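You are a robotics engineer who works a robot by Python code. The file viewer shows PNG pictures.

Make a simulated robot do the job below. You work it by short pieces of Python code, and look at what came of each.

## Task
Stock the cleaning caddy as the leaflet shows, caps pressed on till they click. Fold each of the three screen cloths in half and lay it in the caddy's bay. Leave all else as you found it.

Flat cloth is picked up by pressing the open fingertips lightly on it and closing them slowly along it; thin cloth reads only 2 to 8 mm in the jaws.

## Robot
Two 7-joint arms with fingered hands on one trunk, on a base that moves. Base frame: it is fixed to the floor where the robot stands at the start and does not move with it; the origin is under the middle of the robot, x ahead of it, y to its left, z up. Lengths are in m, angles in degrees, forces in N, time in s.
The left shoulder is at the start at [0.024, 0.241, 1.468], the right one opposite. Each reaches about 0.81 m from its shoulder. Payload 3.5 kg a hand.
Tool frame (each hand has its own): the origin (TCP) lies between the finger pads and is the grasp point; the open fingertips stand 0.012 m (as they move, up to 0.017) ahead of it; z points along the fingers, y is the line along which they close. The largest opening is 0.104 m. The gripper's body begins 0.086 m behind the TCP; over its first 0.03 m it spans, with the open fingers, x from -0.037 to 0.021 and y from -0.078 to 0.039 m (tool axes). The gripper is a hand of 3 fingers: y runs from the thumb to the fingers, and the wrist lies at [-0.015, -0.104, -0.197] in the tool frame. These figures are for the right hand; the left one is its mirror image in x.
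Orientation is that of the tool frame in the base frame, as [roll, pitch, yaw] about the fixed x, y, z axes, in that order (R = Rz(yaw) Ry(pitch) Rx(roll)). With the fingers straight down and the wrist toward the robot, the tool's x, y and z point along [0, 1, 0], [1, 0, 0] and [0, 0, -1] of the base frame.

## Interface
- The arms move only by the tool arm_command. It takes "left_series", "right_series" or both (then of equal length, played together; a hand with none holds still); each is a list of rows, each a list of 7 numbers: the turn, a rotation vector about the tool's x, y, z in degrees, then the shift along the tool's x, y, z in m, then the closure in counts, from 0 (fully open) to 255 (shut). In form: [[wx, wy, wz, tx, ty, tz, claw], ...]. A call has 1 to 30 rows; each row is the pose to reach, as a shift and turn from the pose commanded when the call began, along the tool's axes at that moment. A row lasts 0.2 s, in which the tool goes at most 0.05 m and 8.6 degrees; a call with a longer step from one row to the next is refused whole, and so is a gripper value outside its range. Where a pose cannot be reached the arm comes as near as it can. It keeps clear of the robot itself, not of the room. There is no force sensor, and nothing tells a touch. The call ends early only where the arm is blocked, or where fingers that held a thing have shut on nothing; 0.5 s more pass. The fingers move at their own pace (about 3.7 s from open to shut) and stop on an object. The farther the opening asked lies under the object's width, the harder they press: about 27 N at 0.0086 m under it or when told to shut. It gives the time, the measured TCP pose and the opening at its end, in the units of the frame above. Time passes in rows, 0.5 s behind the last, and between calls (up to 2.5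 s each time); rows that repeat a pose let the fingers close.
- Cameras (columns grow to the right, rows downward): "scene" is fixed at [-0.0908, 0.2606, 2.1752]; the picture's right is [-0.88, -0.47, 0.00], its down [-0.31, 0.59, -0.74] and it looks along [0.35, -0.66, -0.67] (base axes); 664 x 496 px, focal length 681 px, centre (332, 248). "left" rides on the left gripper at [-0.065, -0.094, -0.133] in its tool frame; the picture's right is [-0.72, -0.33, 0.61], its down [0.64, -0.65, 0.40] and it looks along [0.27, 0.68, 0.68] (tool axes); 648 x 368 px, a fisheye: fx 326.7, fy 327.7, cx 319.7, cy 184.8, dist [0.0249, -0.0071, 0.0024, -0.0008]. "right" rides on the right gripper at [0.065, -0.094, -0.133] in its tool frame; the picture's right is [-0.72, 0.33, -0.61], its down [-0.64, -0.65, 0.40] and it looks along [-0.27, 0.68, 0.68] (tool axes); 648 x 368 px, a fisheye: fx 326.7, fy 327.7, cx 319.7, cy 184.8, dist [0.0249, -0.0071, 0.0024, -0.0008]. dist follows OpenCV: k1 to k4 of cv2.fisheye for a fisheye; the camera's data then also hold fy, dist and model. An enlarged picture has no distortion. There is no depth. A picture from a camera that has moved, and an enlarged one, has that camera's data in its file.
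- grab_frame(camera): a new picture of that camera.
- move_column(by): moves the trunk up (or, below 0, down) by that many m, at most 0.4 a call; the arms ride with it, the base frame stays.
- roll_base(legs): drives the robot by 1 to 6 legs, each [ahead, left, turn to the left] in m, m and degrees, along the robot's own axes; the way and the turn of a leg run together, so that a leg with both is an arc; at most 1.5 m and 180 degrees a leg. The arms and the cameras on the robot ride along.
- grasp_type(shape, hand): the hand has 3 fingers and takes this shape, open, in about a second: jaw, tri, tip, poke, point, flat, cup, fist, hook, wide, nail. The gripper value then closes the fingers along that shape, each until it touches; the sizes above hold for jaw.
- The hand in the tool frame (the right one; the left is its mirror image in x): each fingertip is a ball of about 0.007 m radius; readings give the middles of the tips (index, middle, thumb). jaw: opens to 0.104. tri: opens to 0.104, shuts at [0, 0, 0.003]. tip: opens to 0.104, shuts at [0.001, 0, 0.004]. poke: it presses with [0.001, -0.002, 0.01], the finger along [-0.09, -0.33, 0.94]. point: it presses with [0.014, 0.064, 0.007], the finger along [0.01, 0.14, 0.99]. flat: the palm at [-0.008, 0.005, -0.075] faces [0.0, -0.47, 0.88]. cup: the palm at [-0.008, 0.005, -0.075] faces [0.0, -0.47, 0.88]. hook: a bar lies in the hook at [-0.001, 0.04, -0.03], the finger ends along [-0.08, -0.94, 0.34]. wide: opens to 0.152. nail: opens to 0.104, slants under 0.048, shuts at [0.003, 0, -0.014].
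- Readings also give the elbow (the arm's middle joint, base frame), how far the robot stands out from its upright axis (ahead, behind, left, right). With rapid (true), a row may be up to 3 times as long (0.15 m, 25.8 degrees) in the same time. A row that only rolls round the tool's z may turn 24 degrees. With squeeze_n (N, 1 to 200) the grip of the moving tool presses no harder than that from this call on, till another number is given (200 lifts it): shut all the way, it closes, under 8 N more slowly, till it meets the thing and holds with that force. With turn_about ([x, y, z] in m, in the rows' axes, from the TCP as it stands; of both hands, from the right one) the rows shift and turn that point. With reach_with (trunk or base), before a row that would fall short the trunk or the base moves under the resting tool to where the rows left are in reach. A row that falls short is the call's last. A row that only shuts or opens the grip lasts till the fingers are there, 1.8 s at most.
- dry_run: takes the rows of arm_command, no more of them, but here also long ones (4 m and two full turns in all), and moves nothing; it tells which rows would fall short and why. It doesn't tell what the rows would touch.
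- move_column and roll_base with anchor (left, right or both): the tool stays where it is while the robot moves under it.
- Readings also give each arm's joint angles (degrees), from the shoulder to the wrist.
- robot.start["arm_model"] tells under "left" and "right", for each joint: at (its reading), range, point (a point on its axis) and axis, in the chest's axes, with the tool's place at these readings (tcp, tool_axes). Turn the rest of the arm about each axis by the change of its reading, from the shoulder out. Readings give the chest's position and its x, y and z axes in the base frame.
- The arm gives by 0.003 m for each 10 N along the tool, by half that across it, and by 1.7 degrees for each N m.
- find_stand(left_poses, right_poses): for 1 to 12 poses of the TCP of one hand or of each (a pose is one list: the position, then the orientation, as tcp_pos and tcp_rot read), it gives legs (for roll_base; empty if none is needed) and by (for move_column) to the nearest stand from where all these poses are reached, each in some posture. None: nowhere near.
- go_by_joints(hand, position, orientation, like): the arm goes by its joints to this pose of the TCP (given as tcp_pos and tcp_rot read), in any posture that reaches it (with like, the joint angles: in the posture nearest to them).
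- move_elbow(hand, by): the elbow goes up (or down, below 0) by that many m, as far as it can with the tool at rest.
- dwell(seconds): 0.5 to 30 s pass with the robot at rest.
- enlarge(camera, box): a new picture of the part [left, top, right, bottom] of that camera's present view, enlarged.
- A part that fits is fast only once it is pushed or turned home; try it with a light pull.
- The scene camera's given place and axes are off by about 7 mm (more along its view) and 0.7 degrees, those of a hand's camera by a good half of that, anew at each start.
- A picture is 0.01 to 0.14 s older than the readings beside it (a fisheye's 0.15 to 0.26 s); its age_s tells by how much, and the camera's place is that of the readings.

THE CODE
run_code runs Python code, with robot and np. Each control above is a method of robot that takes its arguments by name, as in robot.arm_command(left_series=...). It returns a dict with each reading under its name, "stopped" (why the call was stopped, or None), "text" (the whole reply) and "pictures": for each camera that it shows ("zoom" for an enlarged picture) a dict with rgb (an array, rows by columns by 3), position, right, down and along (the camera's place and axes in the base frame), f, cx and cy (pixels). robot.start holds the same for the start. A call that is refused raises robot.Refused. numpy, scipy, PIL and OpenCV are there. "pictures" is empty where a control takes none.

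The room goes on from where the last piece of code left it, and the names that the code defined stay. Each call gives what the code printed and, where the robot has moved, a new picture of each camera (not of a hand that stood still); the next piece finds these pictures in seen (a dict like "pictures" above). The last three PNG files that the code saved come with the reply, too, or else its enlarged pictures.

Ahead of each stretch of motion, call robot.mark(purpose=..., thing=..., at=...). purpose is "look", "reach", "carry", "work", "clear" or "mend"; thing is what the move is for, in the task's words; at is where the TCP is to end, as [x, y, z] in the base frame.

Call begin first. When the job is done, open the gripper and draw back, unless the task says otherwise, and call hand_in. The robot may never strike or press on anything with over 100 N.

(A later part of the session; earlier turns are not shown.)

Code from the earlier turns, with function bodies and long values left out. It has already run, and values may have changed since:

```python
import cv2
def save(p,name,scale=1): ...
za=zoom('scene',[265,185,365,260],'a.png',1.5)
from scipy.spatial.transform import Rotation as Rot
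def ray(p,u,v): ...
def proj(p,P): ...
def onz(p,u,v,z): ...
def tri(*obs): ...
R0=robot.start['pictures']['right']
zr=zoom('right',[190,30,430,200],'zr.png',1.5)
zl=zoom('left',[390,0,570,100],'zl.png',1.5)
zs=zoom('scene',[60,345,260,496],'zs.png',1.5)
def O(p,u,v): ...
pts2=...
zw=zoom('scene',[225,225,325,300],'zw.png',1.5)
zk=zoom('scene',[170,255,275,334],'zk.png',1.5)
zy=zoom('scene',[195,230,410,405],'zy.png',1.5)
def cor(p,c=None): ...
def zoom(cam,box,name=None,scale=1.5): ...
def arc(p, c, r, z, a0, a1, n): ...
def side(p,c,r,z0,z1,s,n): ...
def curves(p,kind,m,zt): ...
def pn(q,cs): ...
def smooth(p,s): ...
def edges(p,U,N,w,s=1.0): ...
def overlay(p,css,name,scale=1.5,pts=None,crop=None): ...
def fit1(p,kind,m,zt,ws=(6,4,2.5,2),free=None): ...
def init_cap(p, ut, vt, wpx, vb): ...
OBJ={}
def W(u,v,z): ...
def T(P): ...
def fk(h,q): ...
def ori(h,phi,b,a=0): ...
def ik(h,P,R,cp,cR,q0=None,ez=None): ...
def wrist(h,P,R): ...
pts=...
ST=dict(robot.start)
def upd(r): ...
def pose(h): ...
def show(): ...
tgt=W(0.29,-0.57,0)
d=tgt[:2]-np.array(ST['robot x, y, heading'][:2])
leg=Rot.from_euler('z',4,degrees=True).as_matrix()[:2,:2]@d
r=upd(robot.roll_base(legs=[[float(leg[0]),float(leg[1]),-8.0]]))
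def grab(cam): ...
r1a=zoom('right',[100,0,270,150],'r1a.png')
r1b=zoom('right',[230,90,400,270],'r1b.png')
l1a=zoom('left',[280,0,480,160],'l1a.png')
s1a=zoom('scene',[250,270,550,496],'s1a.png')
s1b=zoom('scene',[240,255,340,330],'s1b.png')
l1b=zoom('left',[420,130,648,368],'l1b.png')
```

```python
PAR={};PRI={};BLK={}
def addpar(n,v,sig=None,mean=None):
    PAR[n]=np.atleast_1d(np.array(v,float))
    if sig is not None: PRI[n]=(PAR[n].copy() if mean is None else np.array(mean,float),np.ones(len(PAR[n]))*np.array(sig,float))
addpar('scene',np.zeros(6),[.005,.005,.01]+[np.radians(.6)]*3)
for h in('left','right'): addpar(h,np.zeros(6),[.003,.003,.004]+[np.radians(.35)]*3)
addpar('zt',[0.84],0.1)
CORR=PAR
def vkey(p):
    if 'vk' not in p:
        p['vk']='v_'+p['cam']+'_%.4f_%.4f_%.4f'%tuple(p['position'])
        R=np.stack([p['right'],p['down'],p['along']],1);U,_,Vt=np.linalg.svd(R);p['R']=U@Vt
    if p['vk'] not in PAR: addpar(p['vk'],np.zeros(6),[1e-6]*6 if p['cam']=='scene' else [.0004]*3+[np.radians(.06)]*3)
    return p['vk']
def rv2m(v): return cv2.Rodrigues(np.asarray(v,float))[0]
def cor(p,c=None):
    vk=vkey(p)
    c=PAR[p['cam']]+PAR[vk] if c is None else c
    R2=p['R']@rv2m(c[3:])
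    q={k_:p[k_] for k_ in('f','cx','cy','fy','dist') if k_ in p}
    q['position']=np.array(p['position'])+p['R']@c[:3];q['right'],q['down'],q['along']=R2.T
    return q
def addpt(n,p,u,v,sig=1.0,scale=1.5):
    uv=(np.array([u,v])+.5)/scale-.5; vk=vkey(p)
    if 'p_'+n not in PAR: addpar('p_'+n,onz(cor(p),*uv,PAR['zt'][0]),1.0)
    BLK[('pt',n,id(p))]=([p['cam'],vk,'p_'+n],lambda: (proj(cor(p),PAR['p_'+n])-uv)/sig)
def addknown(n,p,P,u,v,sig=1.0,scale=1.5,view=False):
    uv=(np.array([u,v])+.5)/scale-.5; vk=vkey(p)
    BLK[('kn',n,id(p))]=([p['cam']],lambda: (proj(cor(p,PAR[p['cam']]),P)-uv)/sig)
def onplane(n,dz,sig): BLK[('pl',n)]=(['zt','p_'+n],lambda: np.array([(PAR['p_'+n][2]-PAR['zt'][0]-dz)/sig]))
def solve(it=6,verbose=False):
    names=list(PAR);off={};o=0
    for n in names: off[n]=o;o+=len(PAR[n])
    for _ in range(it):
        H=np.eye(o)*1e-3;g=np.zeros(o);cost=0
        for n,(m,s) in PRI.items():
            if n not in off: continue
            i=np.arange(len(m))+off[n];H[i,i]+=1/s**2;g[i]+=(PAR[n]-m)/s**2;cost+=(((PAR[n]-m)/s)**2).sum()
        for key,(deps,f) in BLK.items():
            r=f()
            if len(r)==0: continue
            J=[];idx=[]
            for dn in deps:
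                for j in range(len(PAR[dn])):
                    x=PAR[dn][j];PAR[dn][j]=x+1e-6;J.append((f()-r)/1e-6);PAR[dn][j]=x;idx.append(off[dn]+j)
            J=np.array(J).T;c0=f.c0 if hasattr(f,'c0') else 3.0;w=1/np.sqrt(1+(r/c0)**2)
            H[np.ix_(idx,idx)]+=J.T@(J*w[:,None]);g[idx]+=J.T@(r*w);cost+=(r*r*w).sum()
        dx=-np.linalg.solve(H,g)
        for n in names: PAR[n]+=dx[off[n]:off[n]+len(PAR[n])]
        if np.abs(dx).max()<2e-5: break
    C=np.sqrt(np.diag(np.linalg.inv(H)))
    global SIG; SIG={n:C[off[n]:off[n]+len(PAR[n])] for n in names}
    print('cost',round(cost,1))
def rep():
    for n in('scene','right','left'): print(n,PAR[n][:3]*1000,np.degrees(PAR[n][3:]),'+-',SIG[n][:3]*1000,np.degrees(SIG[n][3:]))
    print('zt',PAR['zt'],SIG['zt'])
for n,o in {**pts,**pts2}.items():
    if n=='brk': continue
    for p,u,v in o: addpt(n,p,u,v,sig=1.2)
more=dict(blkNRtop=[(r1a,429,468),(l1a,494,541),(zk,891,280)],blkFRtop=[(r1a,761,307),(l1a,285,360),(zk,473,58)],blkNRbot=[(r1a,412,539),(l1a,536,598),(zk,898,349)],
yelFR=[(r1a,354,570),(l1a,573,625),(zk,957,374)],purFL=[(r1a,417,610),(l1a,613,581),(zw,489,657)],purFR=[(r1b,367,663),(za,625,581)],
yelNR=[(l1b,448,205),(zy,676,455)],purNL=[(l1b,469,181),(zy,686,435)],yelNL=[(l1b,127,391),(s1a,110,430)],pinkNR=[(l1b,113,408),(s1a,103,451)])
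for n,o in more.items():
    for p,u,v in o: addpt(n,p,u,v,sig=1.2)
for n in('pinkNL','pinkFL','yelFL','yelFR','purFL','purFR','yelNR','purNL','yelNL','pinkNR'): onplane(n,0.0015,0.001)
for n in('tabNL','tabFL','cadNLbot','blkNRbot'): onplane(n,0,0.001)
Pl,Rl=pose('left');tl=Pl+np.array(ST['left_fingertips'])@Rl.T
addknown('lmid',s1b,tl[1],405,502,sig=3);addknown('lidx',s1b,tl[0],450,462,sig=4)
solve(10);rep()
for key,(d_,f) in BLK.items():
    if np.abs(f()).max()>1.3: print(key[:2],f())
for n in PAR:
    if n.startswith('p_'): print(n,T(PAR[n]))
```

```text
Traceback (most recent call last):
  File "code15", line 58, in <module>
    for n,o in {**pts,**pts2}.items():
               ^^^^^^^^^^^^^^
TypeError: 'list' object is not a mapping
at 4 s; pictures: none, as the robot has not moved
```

```python
pts0={'pinkNL':[(zr,165,587),(zl,345,483),(zs,724,690)],
'pinkFL':[(zr,497,370),(zl,58,274),(zs,343,391)],
'tabNL':[(zr,125,594),(zl,352,516),(zs,735,721)],
'cadNLtop':[(zr,570,316),(zl,16,173),(zs,312,308)],
'cadNLbot':[(zr,517,368),(zl,52,258),(zs,324,364)],
'cadFLtop':[(zr,679,233),(zs,78,151)],
'tabFL':[(zr,613,258),(zs,64,224)],
'yelFL':[(zr,824,748),(zs,734,34)]}
for n,o in {**pts0,**pts2}.items():
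    if n=='brk': continue
    addpar('p_'+n,tri(*[O(*a) for a in o])[0],1.0)
    for p,u,v in o: addpt(n,p,u,v,sig=1.2 if n in pts0 else 3)
more=dict(blkNRtop=[(r1a,429,468),(l1a,494,541),(zk,891,280)],blkFRtop=[(r1a,761,307),(l1a,285,360),(zk,473,58)],blkNRbot=[(r1a,412,539),(l1a,536,598),(zk,898,349)],
yelFR=[(r1a,354,570),(l1a,573,625),(zk,957,374)],purFL=[(r1a,417,610),(l1a,613,581),(zw,489,657)],purFR=[(r1b,367,663),(za,625,581)],
yelNR=[(l1b,448,205),(zy,676,455)],purNL=[(l1b,469,181),(zy,686,435)],yelNL=[(l1b,127,391),(s1a,110,430)],pinkNR=[(l1b,113,408),(s1a,103,451)])
for n,o in more.items():
    for p,u,v in o: addpt(n,p,u,v,sig=1.2)
for n in('pinkNL','pinkFL','yelFL','yelFR','purFL','purFR','yelNR','purNL','yelNL','pinkNR'): onplane(n,0.0015,0.001)
for n in('tabNL','tabFL','cadNLbot','blkNRbot'): onplane(n,0,0.001)
Pl,Rl=pose('left');tl=Pl+np.array(ST['left_fingertips'])@Rl.T
addknown('lmid',s1b,tl[1],405,502,sig=3);addknown('lidx',s1b,tl[0],450,462,sig=4)
solve(10);rep()
for key,(d_,f) in BLK.items():
    if np.abs(f()).max()>1.3: print(key[:2],f())
for n in PAR:
    if n.startswith('p_'): print(n,T(PAR[n]))
```

```text
cost 26.3
scene [-2.2993  2.9972 -9.2969] [ 0.0556 -0.6553  0.0668] +- [3.9816 4.0198 3.6257] [0.1311 0.1301 0.1491]
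right [-2.407  -1.1553  4.2872] [-0.1946 -0.3851  0.1436] +- [1.758  1.6253 2.6157] [0.1723 0.1793 0.1476]
left [ 1.0783 -0.3825 -5.9264] [0.2623 0.2581 0.3203] +- [2.1236 1.5942 2.1772] [0.1518 0.2493 0.1602]
zt [0.8213] [0.0022]
p_pinkNL [ 0.5445 -0.1842  0.8227]
p_pinkFL [ 0.7972 -0.1891  0.823 ]
p_tabNL [ 0.5312 -0.1779  0.8207]
p_cadNLtop [ 0.8142 -0.1959  0.8651]
p_cadNLbot [ 0.8167 -0.1941  0.8214]
p_cadFLtop [ 0.9794 -0.1916  0.864 ]
p_tabFL [ 0.9842 -0.1733  0.821 ]
p_yelFL [ 0.7989 -0.4532  0.8229]
p_shelfNLtop [ 0.7197 -0.3848  1.199 ]
p_shelfFLtop [ 0.9876 -0.3818  1.1988]
p_leafBL [ 0.7348 -0.5164  1.2051]
p_blkNRtop [ 0.8195 -0.7021  0.8515]
p_blkFRtop [ 0.9852 -0.7005  0.8516]
p_blkNRbot [ 0.8207 -0.7026  0.8218]
p_yelFR [ 0.798  -0.7036  0.8235]
p_purFL [ 0.8019 -0.7203  0.8224]
p_purFR [ 0.7996 -0.9688  0.8225]
p_yelNR [ 0.5455 -0.6987  0.8227]
p_purNL [ 0.5502 -0.7157  0.8226]
p_yelNL [ 0.549  -0.4495  0.8229]
p_pinkNR [ 0.5433 -0.433   0.8226]
at 4 s; pictures: none, as the robot has not moved
```

```python
addpar('hh',[0.030],0.003)
def om(n):
    o=OBJ[n]; m=PAR['o_'+n]
    if o['kind']=='hole': return np.r_[m[:3],PAR['hh'][0]]
    return m
def ocurves(q,n): return curves(q,OBJ[n]['kind'],om(n),PAR['zt'][0]+OBJ[n].get('dz',0))
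for n,o in OBJ.items():
    m=o['m'].copy(); p=o['sp']; hz=0.03 if o['kind']=='hole' else 0
    uv=proj(p,[m[0],m[1],0.84+hz]); P_=onz(cor(p),*uv,PAR['zt'][0]+hz); m[:2]=P_[:2]; m[2:]*=1.015
    if o['kind']=='hole': m=m[:3]
    addpar('o_'+n,m,[.05,.05]+[.003]*(len(m)-2))
def occluded(q,X,skip):
    o=q['position'];occ=np.zeros(len(X),bool)
    for n,ob in OBJ.items():
        if n==skip or ob['kind']=='hole' or ob.get('gone'): continue
        m=om(n);H=m[-1]+PAR['zt'][0]+ob.get('dz',0);R=m[2]+(0.004 if ob['kind']=='brush' else 0.0012)
        d=X-o;dd=d[:,:2];e=m[:2]-o[:2];t=(dd@e)/(dd*dd).sum(1);dist=np.linalg.norm(dd*t[:,None]-e,axis=1)
        dt=np.sqrt(np.maximum(R*R-dist*dist,0))/np.linalg.norm(dd,axis=1)
        t1=np.minimum(t+dt,1.0)
        occ|=(dist<R)&(t-dt<1)&(o[2]+d[:,2]*t1<H+.001)
    return occ
def bestshift(p,U,N,rng):
    im=smooth(p,1.5); best=None
    if ('g',) not in p: p[('g',)]=np.gradient(im,axis=(0,1))
    gy,gx=p[('g',)]; Hh,Ww=im.shape[:2]
    sh=np.array([(a,b) for a in np.arange(-rng,rng+.1,1) for b in np.arange(-rng,rng+.1,1)])
    X=np.round(U[None]+sh[:,None]).astype(int); ins=(X[...,0]>=0)&(X[...,0]<Ww)&(X[...,1]>=0)&(X[...,1]<Hh)
    xi=np.clip(X[...,0],0,Ww-1);yi=np.clip(X[...,1],0,Hh-1)
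    g=np.linalg.norm(gx[yi,xi]*N[None,:,0,None]+gy[yi,xi]*N[None,:,1,None],axis=-1)
    sc=(np.sqrt(g)*ins).sum(1); return sh[np.argmax(sc)]
EOBS={}
def addobj(n,p,rng=0,w=2.5,keep=None,sig=0.7):
    vk=vkey(p);q=cor(p);cs=ocurves(q,n);U,N=pn(q,cs);X=np.concatenate(cs)
    vis=~occluded(q,X,n)
    if keep is not None: vis&=keep(U,X)
    if vis.sum()<4: return
    s=bestshift(p,U[vis],N[vis],rng) if rng else np.zeros(2)
    E,ok=edges(p,U+s,N,w);ok&=vis
    key='o_'+n
    def f():
        q=cor(p);return ((proj(q,np.concatenate(ocurves(q,n)))-E)*N).sum(1)[ok]/sig/1.5
    f.c0=0.7
    BLK[('ob',n,id(p))]=([p['cam'],vk,key,'zt']+(['hh'] if OBJ[n]['kind']=='hole' else []),f)
    EOBS[(n,id(p))]=(p,keep,E[ok])
    return s,int(ok.sum())
def ov(p,name,names=None,**kw):
    q=cor(p);names=[n for n in OBJ if not OBJ[n].get('gone')] if names is None else names
    cs=[c for n in names for c in ocurves(q,n)]
    cs=[c for c in cs if ((c-q['position'])@q['along']).min()>0.01]
    return overlay(p,cs,name,**kw)
holes=['hblue','hred','hwhite','hyellow','horange','hbrush']
for n,o in OBJ.items(): addobj(n,o['sp'],rng=2)
solve(3)
use=[(r1a,holes+['white','redcap','bluecap']),(l1a,holes+['white','redcap','bluecap']),(r1b,['redcap','brush','orcap'])]
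for p,ns in use:
    for n in ns: print(n,addobj(n,p,rng=7),end='; ')
solve(5)
for p,ns in use:
    for n in ns: addobj(n,p,w=2)
for n,o in OBJ.items(): addobj(n,o['sp'],w=2)
solve(5);rep();print(PAR['hh'])
def repo(ns=None):
    for n in ns or OBJ: print(n,T([*PAR['o_'+n][:2],0])[:2],PAR['o_'+n][2:],SIG['o_'+n][:2]*1000)
repo()
ov(r1a,'o0.png');ov(l1a,'o1.png');ov(r1b,'o2.png')
```

```text
cost 85.1
hblue (array([-1.,  0.]), 21); hred (array([-1., -1.]), 36); hwhite (array([-1., -1.]), 36); hyellow (array([-2., -1.]), 21); horange (array([-2., -1.]), 36); hbrush (array([-2., -1.]), 36); white (array([-2., -1.]), 74); redcap (array([1., 2.]), 44); bluecap (array([2., 1.]), 18); hblue (array([-1.,  0.]), 36); hred (array([-1.,  0.]), 36); hwhite (array([-1.,  0.]), 36); hyellow (array([-2.,  0.]), 36); horange (array([-1.,  0.]), 36); hbrush (array([-1.,  0.]), 36); white (array([-1., -1.]), 74); redcap (array([ 2., -1.]), 44); bluecap (array([ 1., -1.]), 33); redcap (array([2., 2.]), 44); brush (array([0., 0.]), 50); orcap (array([1., 2.]), 44); cost 215.6
cost 161.9
scene [ -2.5788   2.9803 -10.2541] [ 0.056  -0.6409  0.0948] +- [2.065  1.7955 2.9911] [0.0534 0.067  0.0643]
right [-1.8879 -1.2165  4.4401] [-0.1541 -0.4727  0.2144] +- [1.0581 1.2193 2.3287] [0.0797 0.0891 0.0818]
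left [ 1.4124  0.3337 -5.9336] [0.321  0.1929 0.2695] +- [1.7505 1.2304 1.8455] [0.0956 0.082  0.0786]
zt [0.8218] [0.002]
[0.0306]
bluecap [ 0.9366 -0.7706] [0.0212 0.0181] [1.4009 1.7121]
redcap [ 0.8565 -0.8512] [0.0177 0.018 ] [1.3503 1.6866]
orcap [ 0.7638 -1.0029] [0.0154 0.0187] [1.3362 1.7279]
yelcap [ 0.9147 -1.1169] [0.026  0.0186] [1.4804 1.8874]
whitecap [ 0.7721 -1.1219] [0.0134 0.019 ] [1.3958 1.8206]
white [ 0.8538 -0.7794] [0.0136 0.0811 0.0105 0.0084 0.0957] [1.3389 1.6587]
yellow [ 0.9401 -1.0114] [0.026  0.0477 0.0228 0.0207 0.0626] [1.4507 1.8232]
orange [ 0.8729 -1.0303] [0.0156 0.0454 0.0123 0.0103 0.0605] [1.4121 1.7975]
blue [ 0.6872 -1.073 ] [0.0206 0.0939 0.0178 0.0157 0.106 ] [1.3321 1.7583]
red [ 0.6208 -1.1256] [0.0174 0.0756 0.0142 0.0122 0.0909] [1.3316 1.789 ]
brush [ 0.9444 -0.9296] [0.0116 0.0924] [1.4271 1.7638]
hblue [ 0.939  -0.5711] [0.022] [1.4176 1.6928]
hred [ 0.9395 -0.626 ] [0.0185] [1.4063 1.6938]
hwhite [ 0.9399 -0.674 ] [0.0145] [1.4003 1.6973]
hyellow [ 0.8671 -0.5647] [0.0269] [1.3742 1.6455]
horange [ 0.8675 -0.6267] [0.0165] [1.3605 1.6468]
hbrush [ 0.8679 -0.6726] [0.0125] [1.354  1.6507]
at 4 s; pictures: o0.png, o1.png, o2.png
```

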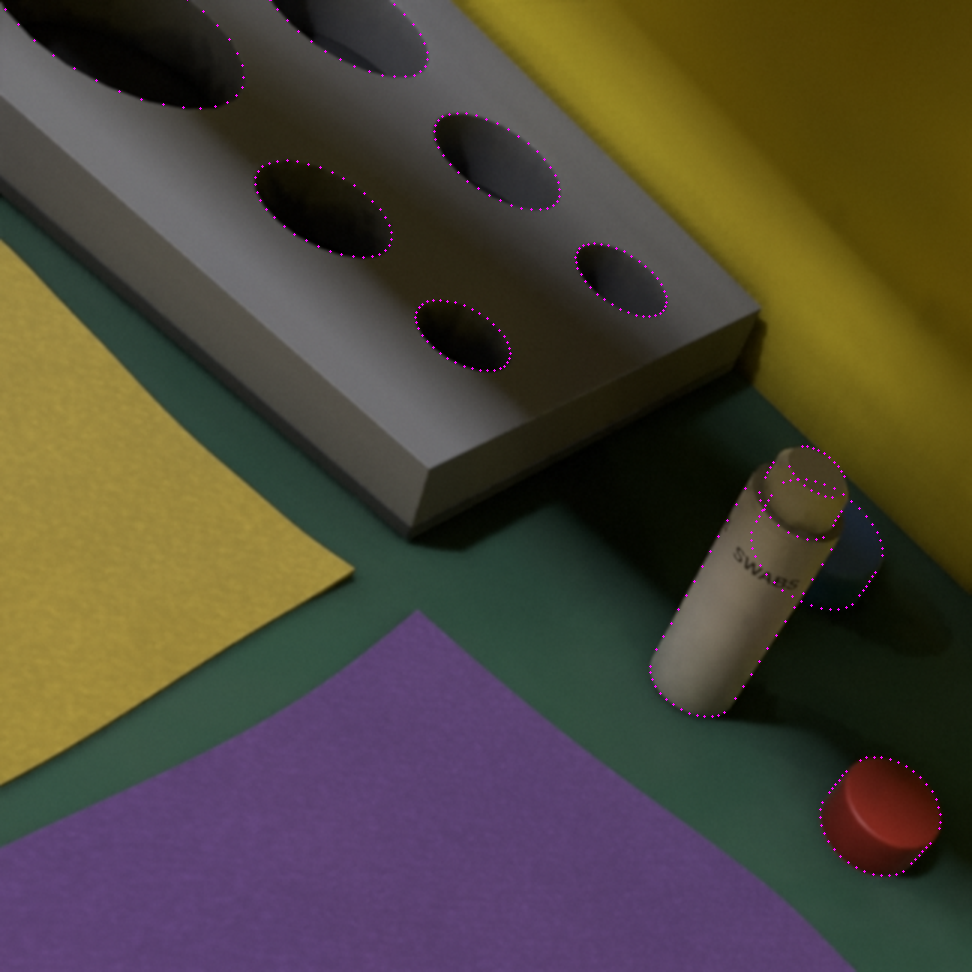

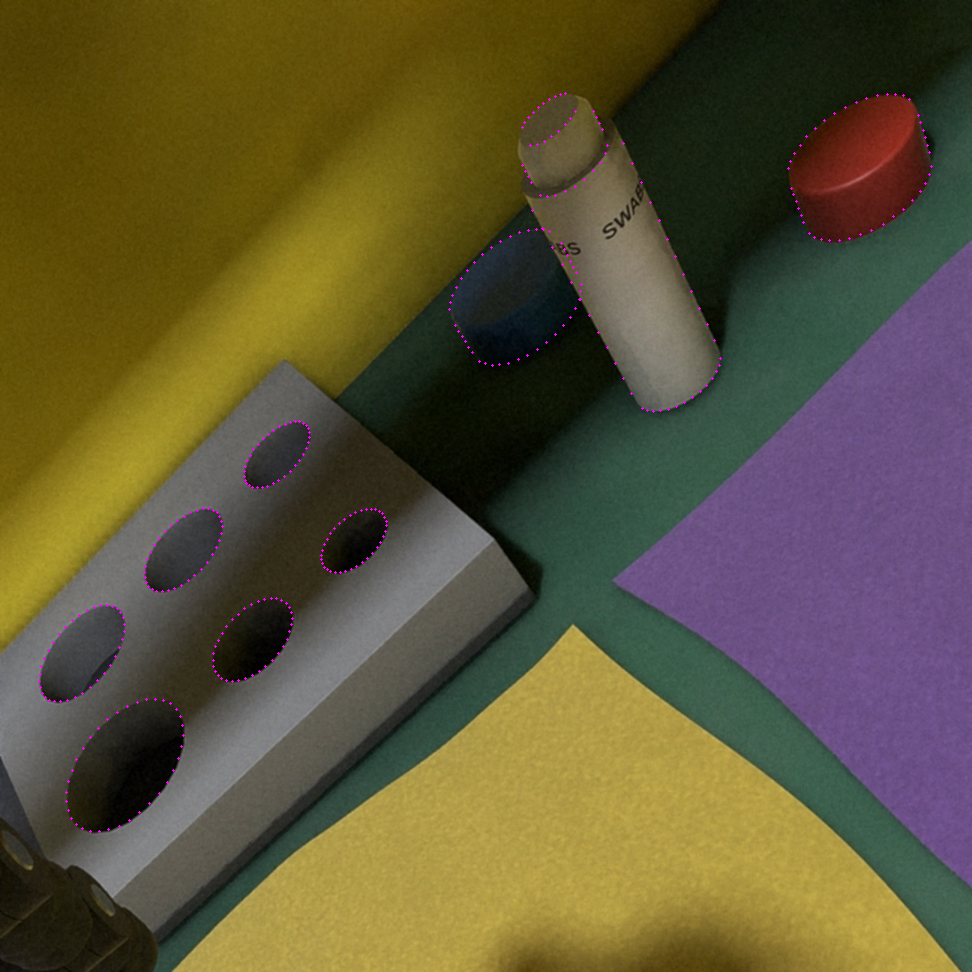

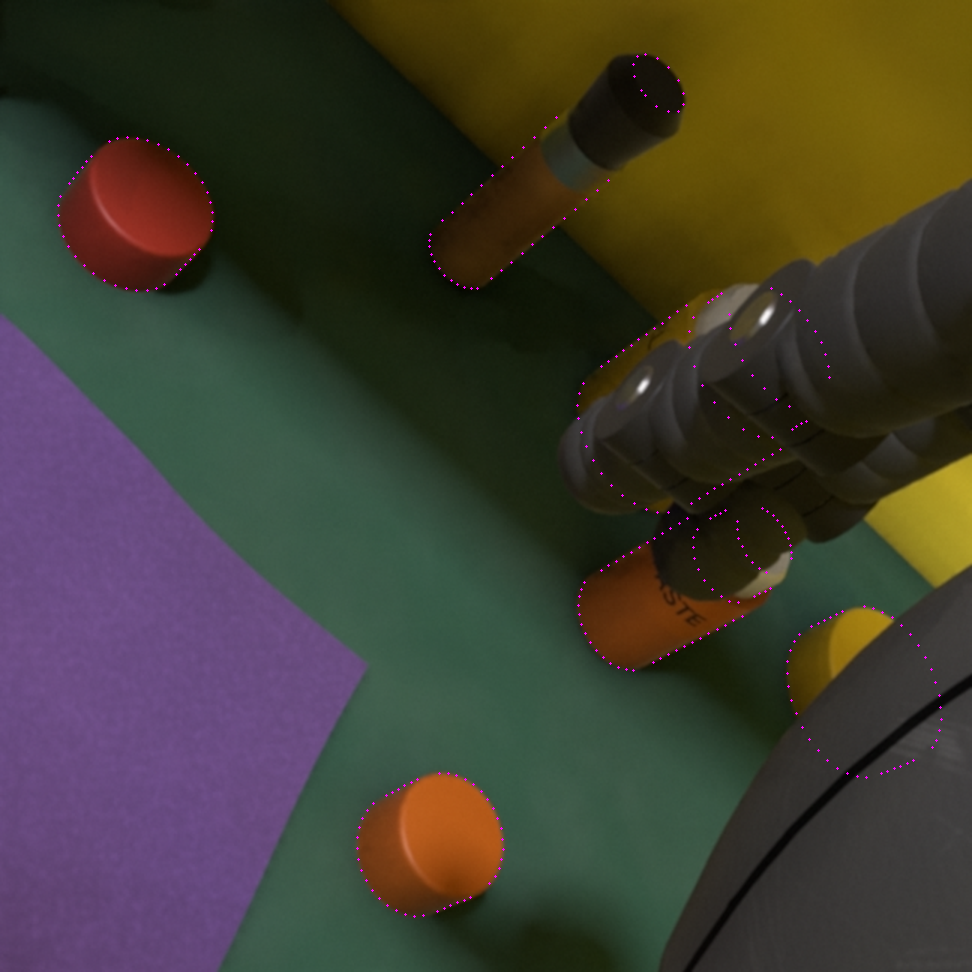

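```python
from scipy.spatial.transform import Slerp
CMD={h:list(pose(h))+[0] for h in('left','right')}
def sync(h): CMD[h][0],CMD[h][1]=pose(h)
def claw(w): return float(np.clip(255*(1-w/0.104),0,255))
def plan(h,wps,blend=0.4):
    P0,R0,c0=CMD[h]; ts=[0];Ps=[P0];Rs=[R0];cs=[c0]
    for w in wps:
        P=np.array(w['P']) if w.get('P') is not None else Ps[-1]; R=w['R'] if w.get('R') is not None else Rs[-1]; c=w.get('c',cs[-1])
        ang=np.degrees(Rot.from_matrix(Rs[-1].T@R).magnitude())
        dt=max(np.linalg.norm(P-Ps[-1])/w.get('v',0.2),ang/w.get('w',36),w.get('t',0.02))
        ts.append(ts[-1]+dt);Ps.append(P);Rs.append(R);cs.append(c)
    return np.array(ts),np.array(Ps),Rs,np.array(cs,float)
def sample(h,pl,n,blend):
    ts,Ps,Rs,cs=pl;P0,R0,_=CMD[h]; ts=ts*((n*0.2-blend)/ts[-1]); sl=Slerp(ts,Rot.from_matrix(Rs)); rows=[];poses=[]
    for i in range(1,n+1):
        t=np.clip(i*0.2-np.linspace(0,blend,9),0,ts[-1])
        P=np.stack([np.interp(t,ts,Ps[:,j]) for j in range(3)],1).mean(0);R=sl(t).mean().as_matrix();c=np.interp(t,ts,cs).mean()
        poses.append((P,R,c))
    return poses
def torows(h,poses):
    P0,R0,_=CMD[h]
    return [[*map(float,np.degrees(Rot.from_matrix(R0.T@R).as_rotvec())),*map(float,R0.T@(P-P0)),float(round(c,1))] for P,R,c in poses]
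def run(ps,dry=False,**kw):
    n=len(next(iter(ps.values())));r=None
    if dry:
        idx=np.unique(np.linspace(0,n-1,min(n,30)).astype(int))
        r=robot.dry_run(**{h+'_series':torows(h,[p[i] for i in idx]) for h,p in ps.items()});print(n,'rows:',r['text']);return r
    for i in range(0,n,30):
        r=upd(robot.arm_command(**{h+'_series':torows(h,p[i:i+30]) for h,p in ps.items()},**kw))
        for h,p in ps.items(): CMD[h]=list(p[min(i+30,n)-1])
        if r.get('stopped'):
            print(r['text'])
            for h in ps: sync(h)
            break
    for h in ps:
        P,R=pose(h);print(h,'at',T(P),'err mm',np.round(T(P-CMD[h][0])*1000,1),'deg',np.round(T(np.degrees(Rot.from_matrix(R@CMD[h][1].T).as_rotvec())),2),'open',ST[h+'_opening'],'elb',T(ST[h+'_elbow']),'chest z',ST['chest position'][2],'t',ST['t'])
    return r
def go(right=None,left=None,dry=False,blend=0.4,hold=0,**kw):
    pls={h:plan(h,w) for h,w in(('right',right),('left',left)) if w}
    n=int(np.ceil((max(p[0][-1] for p in pls.values())+blend)/0.2-1e-6))
    ps={h:sample(h,p,n,blend) for h,p in pls.items()}
    for h in ps: ps[h]+= [ps[h][-1]]*hold
    return run(ps,dry,**kw)
def mark(purpose,thing,at): robot.mark(purpose=purpose,thing=thing,at=[round(float(x),4) for x in at])
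def ZT(): return PAR['zt'][0]
def opos(n,dz=0): return np.r_[PAR['o_'+n][:2],ZT()+dz]
Rb=ori('right',-50,37,2)
Gb=opos('blue',0.077)
Hb=Gb-0.075*Rb[:,2]
RL=ori('left',-55,0,0);PL=W(0.76,-0.33,0.92)
wr=[dict(P=Hb,R=Rb,c=claw(0.066))];wl=[dict(P=PL,R=RL,c=0)]
go(right=wr,left=wl,dry=True)
print(T(Hb),T(wrist('right',Hb,Rb)),T(wrist('left',PL,RL)))
def campic(h,P,R):
    s=1 if h=='right' else -1
    return dict(position=P+R@np.array([s*.065,-.094,-.133]),right=R@np.array([-.72,s*.33,-s*.61]),down=R@np.array([-s*.64,-.65,.40]),along=R@np.array([-s*.27,.68,.68]),f=326.7,fy=327.7,cx=319.7,cy=184.8,dist=R0['dist'])
cp=campic('left',PL,RL)
for n in holes: print(n,proj(cp,opos(n,0.03)),proj(cp,opos(n,0.12)))
cp=campic('right',Hb,Rb)
for n in OBJ: print(n,proj(cp,opos(n,0.0)).round())
```

```text
11 rows: every row is in reach
left fingertips at the last pose, as now bent (base frame): [[0.728, -0.487, 0.917], [0.743, -0.48, 0.916], [0.68, -0.38, 0.918]]
right fingertips at the last pose, as now bent (base frame): [[0.529, -1.226, 0.961], [0.518, -1.234, 0.95], [0.462, -1.13, 0.955]]
[ 0.6513 -1.1004  0.9586] [ 0.4811 -1.1007  1.1032] [ 0.7126 -0.2362  1.117 ]
hblue [274.958   88.6767] [224.6979  48.2958]
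hred [283.0801  60.6003] [237.6161  20.9235]
hwhite [289.4664  39.426 ] [247.6488   0.8315]
hyellow [315.547  72.949] [263.2177  24.0487]
horange [322.3381  40.1536] [276.1748  -6.7029]
hbrush [326.6194  19.8467] [284.2773 -25.0411]
bluecap [ -3. 229.]
redcap [ 38. 257.]
orcap [165. 280.]
yelcap [222. 161.]
whitecap [268. 234.]
white [ -5. 275.]
yellow [145. 173.]
orange [167. 201.]
blue [260. 318.]
red [349. 353.]
brush [ 91. 190.]
hblue [-86. 264.]
hred [-67. 255.]
hwhite [-47. 246.]
hyellow [-97. 304.]
horange [-75. 294.]
hbrush [-57. 286.]
at 4 s; pictures: scene
```

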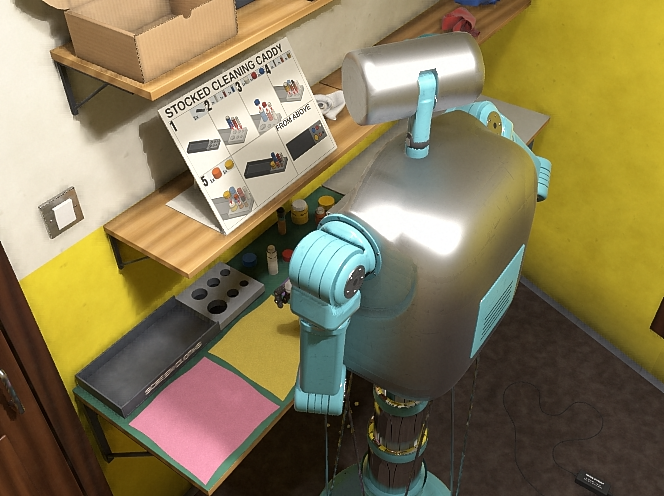

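```python
RL=ori('left',-42,0,22);PL=W(0.76,-0.33,0.935)
cp=campic('left',PL,RL); print(T(cp['position']),T(wrist('left',PL,RL)))
for n in holes: print(n,proj(cp,opos(n,0.03)).round(),proj(cp,opos(n,0.12)).round())
wl=[dict(P=PL,R=RL,c=0)]
r=go(right=wr,left=wl,dry=True)
if 'every row' in r['text']:
    mark('reach','blue screen foam bottle',Hb)
    go(right=wr,left=wl)
    R2=grab('right');L2=grab('left')
    r2a=zoom('right',[120,130,330,368],'r2a.png'); l2a=zoom('left',[270,20,440,180],'l2a.png')
    show()
```

```text
[ 0.6147 -0.2866  1.0231] [ 0.6435 -0.205   1.0787]
hblue [377. 123.] [334.  76.]
hred [391.  98.] [352.  53.]
hwhite [402.  79.] [365.  36.]
hyellow [414. 113.] [368.  58.]
horange [429.  83.] [387.  31.]
hbrush [437.  64.] [399.  15.]
11 rows: every row is in reach
left fingertips at the last pose, as now bent (base frame): [[0.738, -0.479, 0.954], [0.751, -0.469, 0.953], [0.672, -0.392, 0.911]]
right fingertips at the last pose, as now bent (base frame): [[0.529, -1.226, 0.961], [0.518, -1.234, 0.95], [0.462, -1.13, 0.955]]
right at [ 0.652  -1.1001  0.9584] err mm [ 0.8  0.3 -0.2] deg [-0.05  0.19 -0.04] open 0.0675 elb [ 0.2564 -1.0122  1.244 ] chest z 1.4676 t 7.7
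left at [ 0.7602 -0.3303  0.935 ] err mm [ 0.2 -0.3  0. ] deg [-0.07  0.07  0.4 ] open 0.1037 elb [ 0.4526 -0.1454  1.275 ] chest z 1.4676 t 7.7
left T [ 0.7602 -0.3303  0.935 ] rot [158.0, 0.1, 40.4] open 0.1037 q [33.4, 45.0, -77.2, 64.7, 6.1, 17.5, 46.4] elb [ 0.4526 -0.1454  1.275 ]
right T [ 0.652  -1.1001  0.9584] rot [177.6, -36.8, 33.4] open 0.0675 q [-25.6, 37.6, 12.1, 79.9, 58.7, -12.9, 33.0] elb [ 0.2564 -1.0122  1.244 ]
t 7.7 base [0.2233, -0.6158, -6.9] chest [ 0.3078 -0.5818  1.4676] [0.52, 0.24, 0.5, 0.6]
at 8 s; pictures: scene, right, left, r2a.png, l2a.png
```

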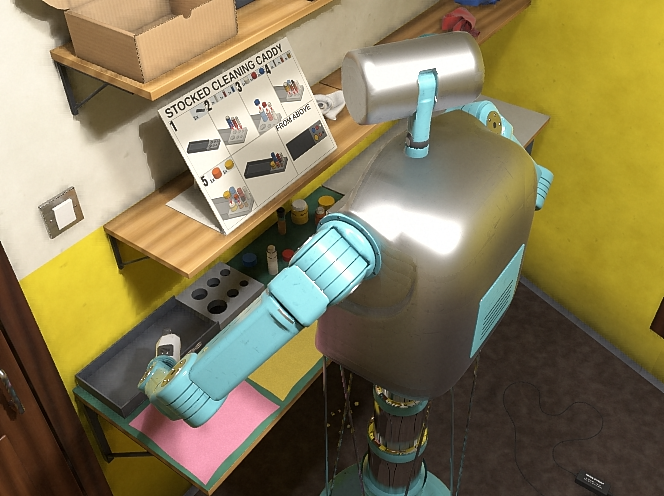

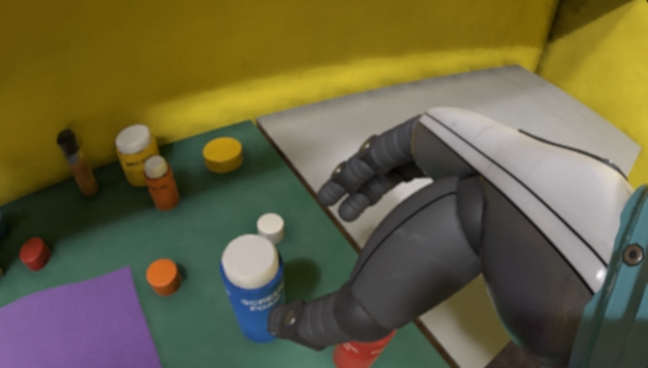

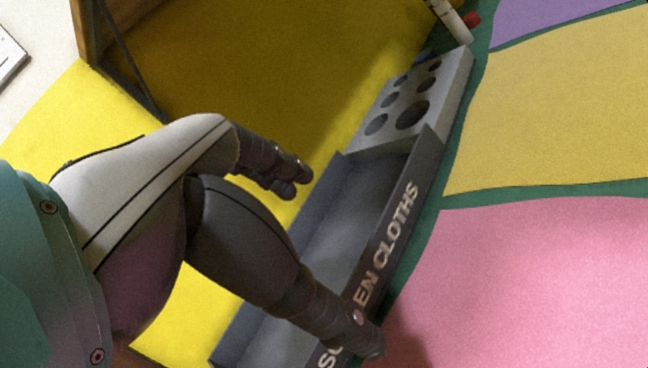

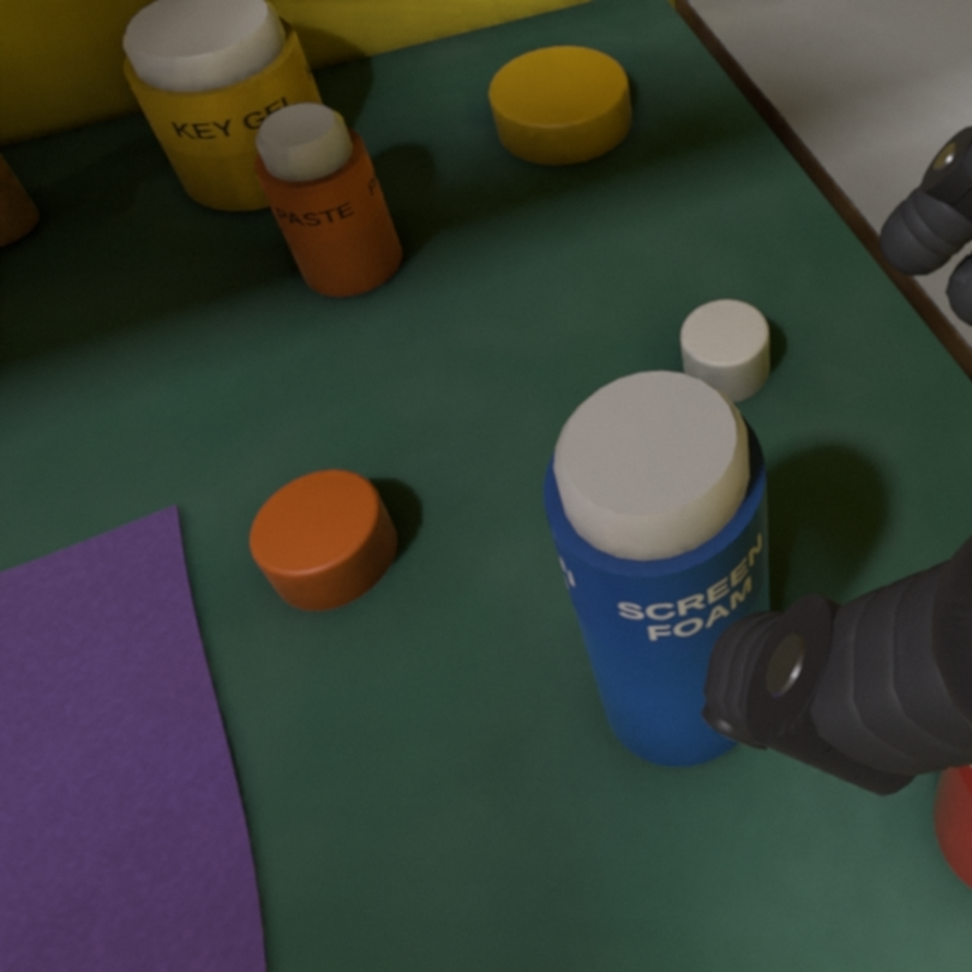

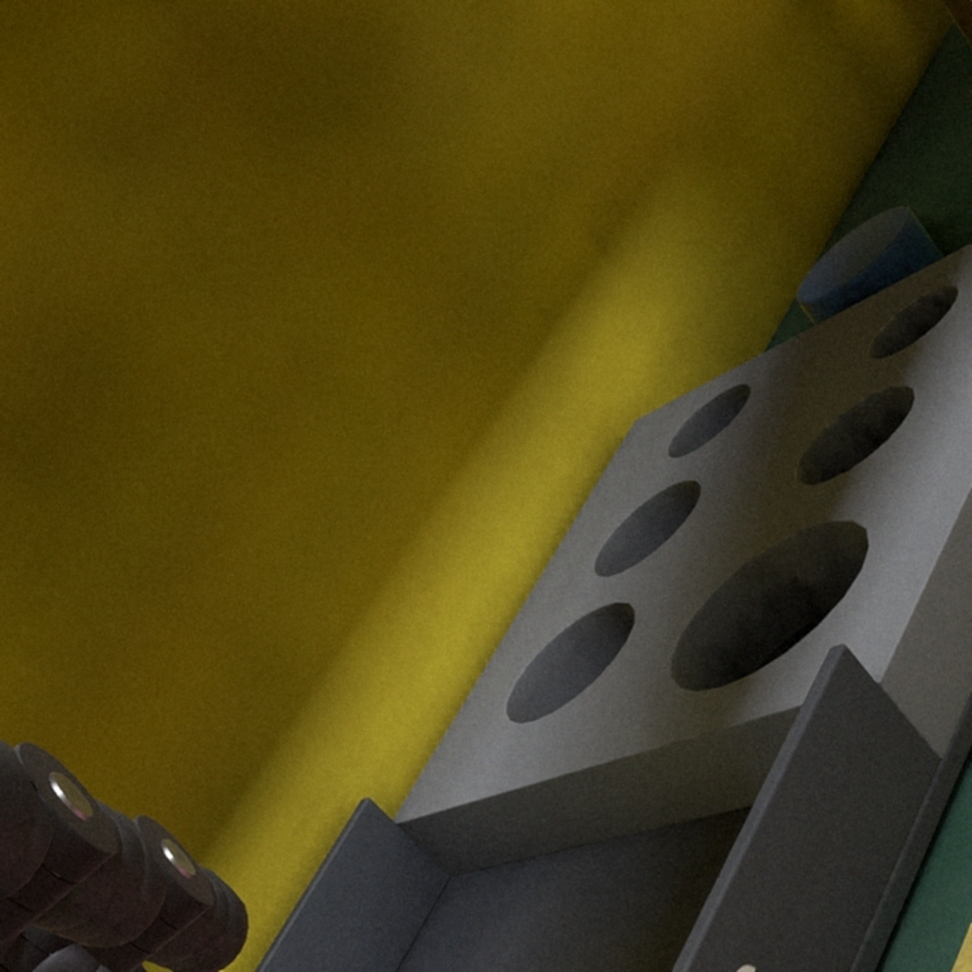

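```python
r2b=zoom('right',[10,110,190,290])
def px(u,v): return (u+.5)/1.5-.5
kb=lambda U,X: ~((U[:,0]>px(695,0))&(U[:,1]>px(585,0)))
use=[(r2a,['blue','orcap','whitecap','yelcap','orange','yellow']),(l2a,holes),(r2b,['brush','redcap','yellow','orange','orcap'])]
for p,ns in use:
    for n in ns: print(n,addobj(n,p,rng=9,keep=kb if n=='blue' else None),end='; ')
addpt('purFR',r2a,178,506,1.2);addpt('blkFRtop',l2a,636,421,1.5)
solve(5)
for p,ns in use:
    for n in ns: addobj(n,p,w=2.5,keep=kb if n=='blue' else None)
solve(5);rep();repo()
def tipcirc(p,h,rad=0.007):
    P,R=pose(h);q=cor(p);cs=[]
    for t in ST[h+'_fingertips']:
        c=P+R@np.array(t);d=c-q['position'];d/=np.linalg.norm(d);a=np.cross(d,[0,0,1]);a/=np.linalg.norm(a);b=np.cross(d,a)
        th=np.linspace(0,2*np.pi,30);cs.append(c+rad*(np.outer(np.cos(th),a)+np.outer(np.sin(th),b)))
    return cs
print(ST['right_fingertips'])
r2c=zoom('right',[250,150,420,360])
overlay(r2c,tipcirc(r2c,'right'),'o1.png');ov(r2a,'o0.png')
l2c=zoom('left',[250,150,420,368]);overlay(l2c,tipcirc(l2c,'left'),'o2.png')
```

```text
blue (array([-2., -2.]), 56); orcap (array([ 1., -4.]), 44); whitecap (array([ 0., -2.]), 26); yelcap (array([ 1., -2.]), 44); orange (array([-2., -2.]), 68); yellow (array([-1., -2.]), 48); hblue (array([ 1., -4.]), 36); hred (array([ 0., -3.]), 36); hwhite (array([ 0., -3.]), 36); hyellow (array([ 0., -4.]), 36); horange (array([ 0., -4.]), 36); hbrush (array([ 0., -3.]), 36); brush (array([ 0., -2.]), 49); redcap (array([ 2., -3.]), 44); yellow (array([-1., -2.]), 59); orange (array([-2., -2.]), 67); orcap (array([ 1., -3.]), 44); cost 294.0
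cost 288.5
scene [ -2.8879   1.5079 -10.0656] [ 0.0265 -0.6002  0.1102] +- [1.7213 1.3762 2.4152] [0.0389 0.0531 0.0473]
right [-0.8456 -1.3258  2.6063] [-0.2611 -0.4942  0.1965] +- [0.5468 0.6943 1.2481] [0.0537 0.0626 0.0614]
left [ 0.849   0.7882 -7.5869] [0.3668 0.2248 0.2853] +- [1.0421 0.6615 1.1061] [0.0696 0.0644 0.0582]
zt [0.8231] [0.0011]
bluecap [ 0.9351 -0.7708] [0.0212 0.018 ] [0.7085 0.7972]
redcap [ 0.8552 -0.8515] [0.0177 0.0179] [0.6556 0.7388]
orcap [ 0.7627 -1.0034] [0.0156 0.0181] [0.6487 0.7019]
yelcap [ 0.9131 -1.1172] [0.0261 0.0181] [0.7715 0.8031]
whitecap [ 0.7707 -1.122 ] [0.0135 0.0186] [0.7118 0.7499]
white [ 0.8525 -0.7796] [0.0136 0.0811 0.0105 0.0084 0.0957] [0.6503 0.7446]
yellow [ 0.9383 -1.0111] [0.0261 0.0498 0.0229 0.0208 0.0628] [0.7312 0.7783]
orange [ 0.871  -1.0297] [0.0156 0.0469 0.0124 0.0103 0.0608] [0.7017 0.7452]
blue [ 0.6857 -1.0726] [0.0208 0.0941 0.0178 0.0157 0.1061] [0.6596 0.6988]
red [ 0.6194 -1.1253] [0.0173 0.0756 0.0142 0.0122 0.0908] [0.6836 0.7544]
brush [ 0.9428 -0.9298] [0.0116 0.0924] [0.7133 0.7757]
hblue [ 0.9376 -0.5715] [0.0219] [0.7369 0.8606]
hred [ 0.9382 -0.6264] [0.0185] [0.7247 0.838 ]
hwhite [ 0.9385 -0.6744] [0.0145] [0.7188 0.8203]
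hyellow [ 0.8658 -0.5651] [0.0268] [0.6935 0.8316]
horange [ 0.8663 -0.627 ] [0.0164] [0.6806 0.8037]
hbrush [ 0.8667 -0.6729] [0.0125] [0.6751 0.7848]
[[0.0061, 0.0406, 0.0045], [-0.0109, 0.0402, 0.0044], [-0.0004, -0.0415, 0.003]]
at 8 s; pictures: o1.png, o0.png, o2.png
```

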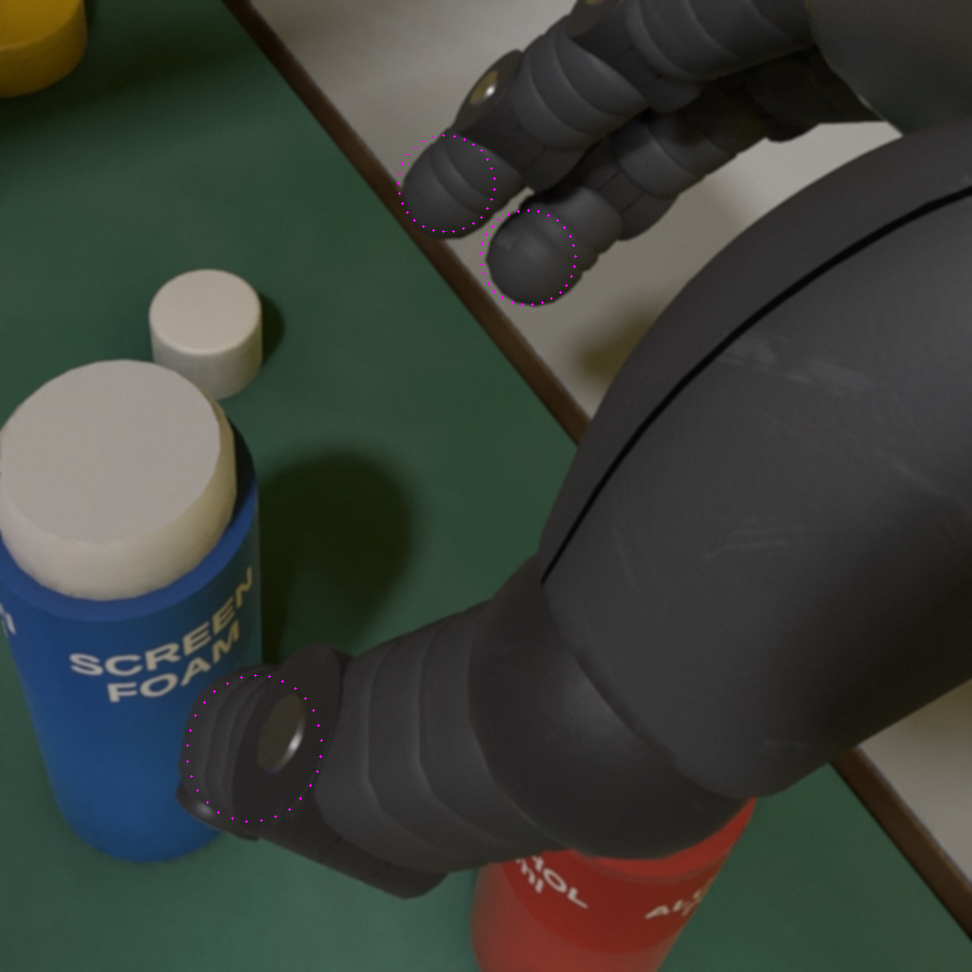

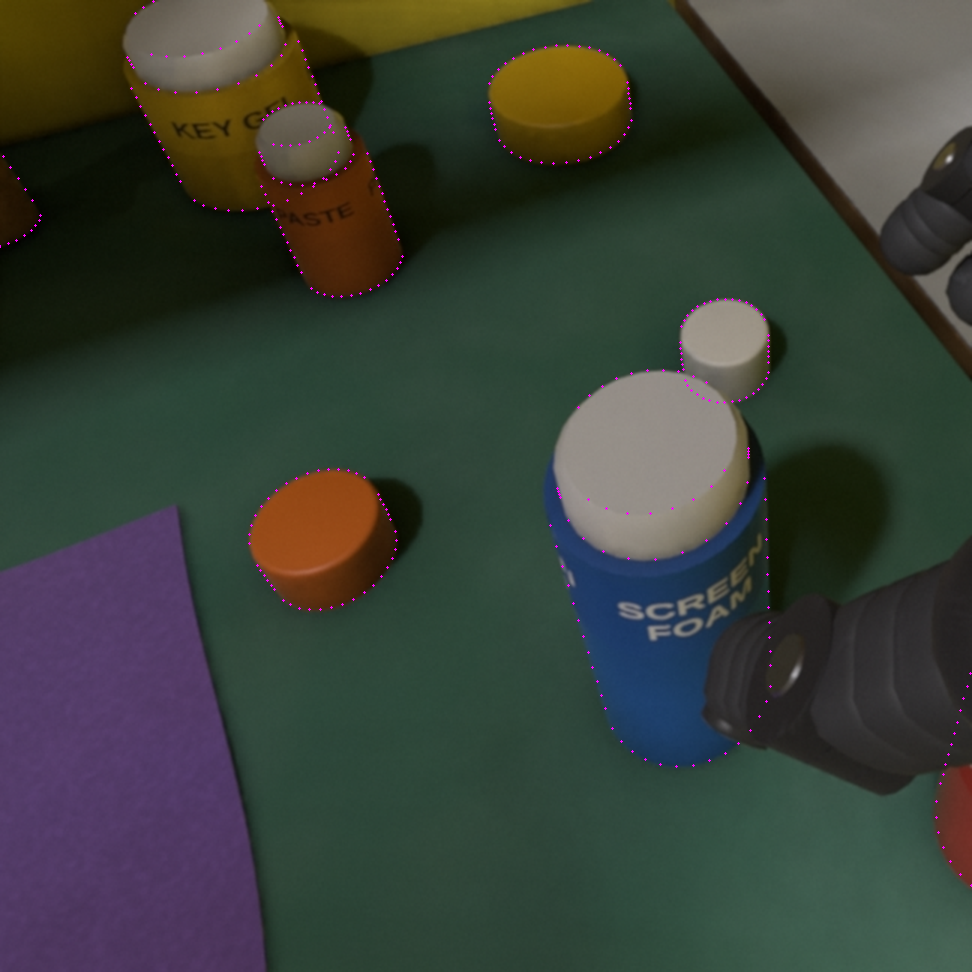

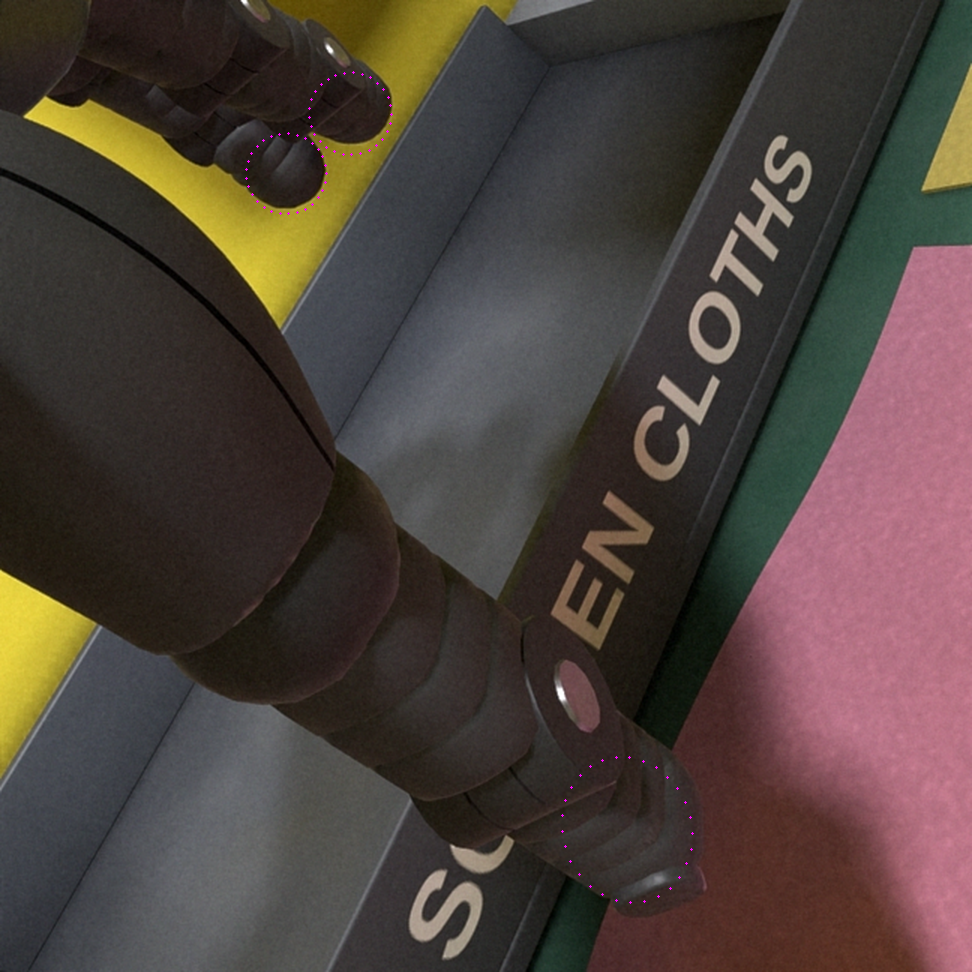

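```python
mark('reach','blue screen foam bottle',Hb)
r=upd(robot.move_column(by=-0.23,anchor='both'));print(r['text']);show()
```

```text
t: 11.6
left_tcp_pos: [0.7066, -0.4333, 0.9356]
left_tcp_rot: [158.0, 0.0, 40.0]
left_opening: 0.1037
left_shape: jaw
left_fingertips: [[-0.006, 0.0583, 0.0029], [0.0105, 0.0595, 0.0041], [0.0006, -0.059, 0.0022]]
left_joint angles: [96.4, 74.5, -123.6, 116.6, 16.3, -3.3, 59.3]
left_elbow: [0.444, -0.118, 1.223]
right_tcp_pos: [0.4929, -1.18, 0.9588]
right_tcp_rot: [177.5, -37.2, 33.5]
right_opening: 0.0675
right_shape: jaw
right_fingertips: [[0.0061, 0.0406, 0.0045], [-0.0109, 0.0402, 0.0044], [-0.0004, -0.0415, 0.003]]
right_joint angles: [-43.2, 38.4, 51.2, 122.3, 55.9, -46.2, 53.3]
right_elbow: [0.067, -1.049, 1.078]
trunk travel left (down, up): [-0.332, 0.422]
robot x, y, heading: [0.2233, -0.6158, -6.9]
stands out: [0.52, 0.24, 0.6, 0.6]
chest position: [0.2565, -0.6231, 1.2396]
chest axes: [[0.9872, -0.1226, -0.1018], [0.1232, 0.9924, 0.0], [0.101, -0.0125, 0.9948]]
left T [ 0.76   -0.3307  0.9356] rot [158.0, 0.0, 40.0] open 0.1037 q [96.4, 74.5, -123.6, 116.6, 16.3, -3.3, 59.3] elb [ 0.4561 -0.0551  1.223 ]
right T [ 0.6523 -1.0999  0.9588] rot [177.5, -37.2, 33.5] open 0.0675 q [-43.2, 38.4, 51.2, 122.3, 55.9, -46.2, 53.3] elb [ 0.2123 -1.0295  1.078 ]
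t 11.6 base [0.2233, -0.6158, -6.9] chest [ 0.3407 -0.5813  1.2396] [0.52, 0.24, 0.6, 0.6]
at 12 s; pictures: scene
```

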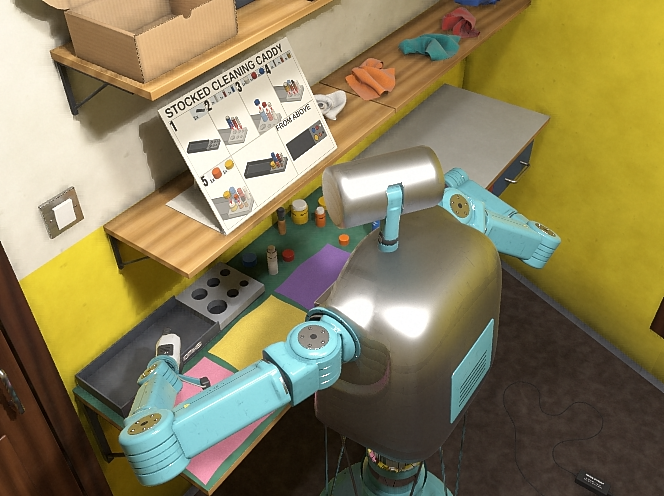

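```python
def gpos(n,R,dz,xoff=0.0):
    xh=R[:,0].copy();xh[2]=0;xh/=np.linalg.norm(xh)
    return opos(n,dz)-xoff*xh
Gb=gpos('blue',Rb,0.077,0.0008)
mark('reach','blue screen foam bottle',Gb)
go(right=[dict(P=Gb,R=Rb,c=claw(0.056),v=0.1)])
r3=zoom('right',[230,150,410,368]);print(ST['right_fingertips'])
overlay(r3,tipcirc(r3,'right')+ocurves(cor(r3),'blue'),'o0.png')
```

```text
right at [ 0.6854 -1.0738  0.8999] err mm [ 0.3 -0.6 -0.2] deg [ 0.21 -0.11 -0.04] open 0.0564 elb [ 0.2407 -1.0154  1.041 ] chest z 1.2396 t 13.9
[[0.0055, 0.0354, 0.0045], [-0.011, 0.0349, 0.0041], [0.0, -0.0353, 0.0028]]
at 14 s; pictures: scene, right, o0.png
```

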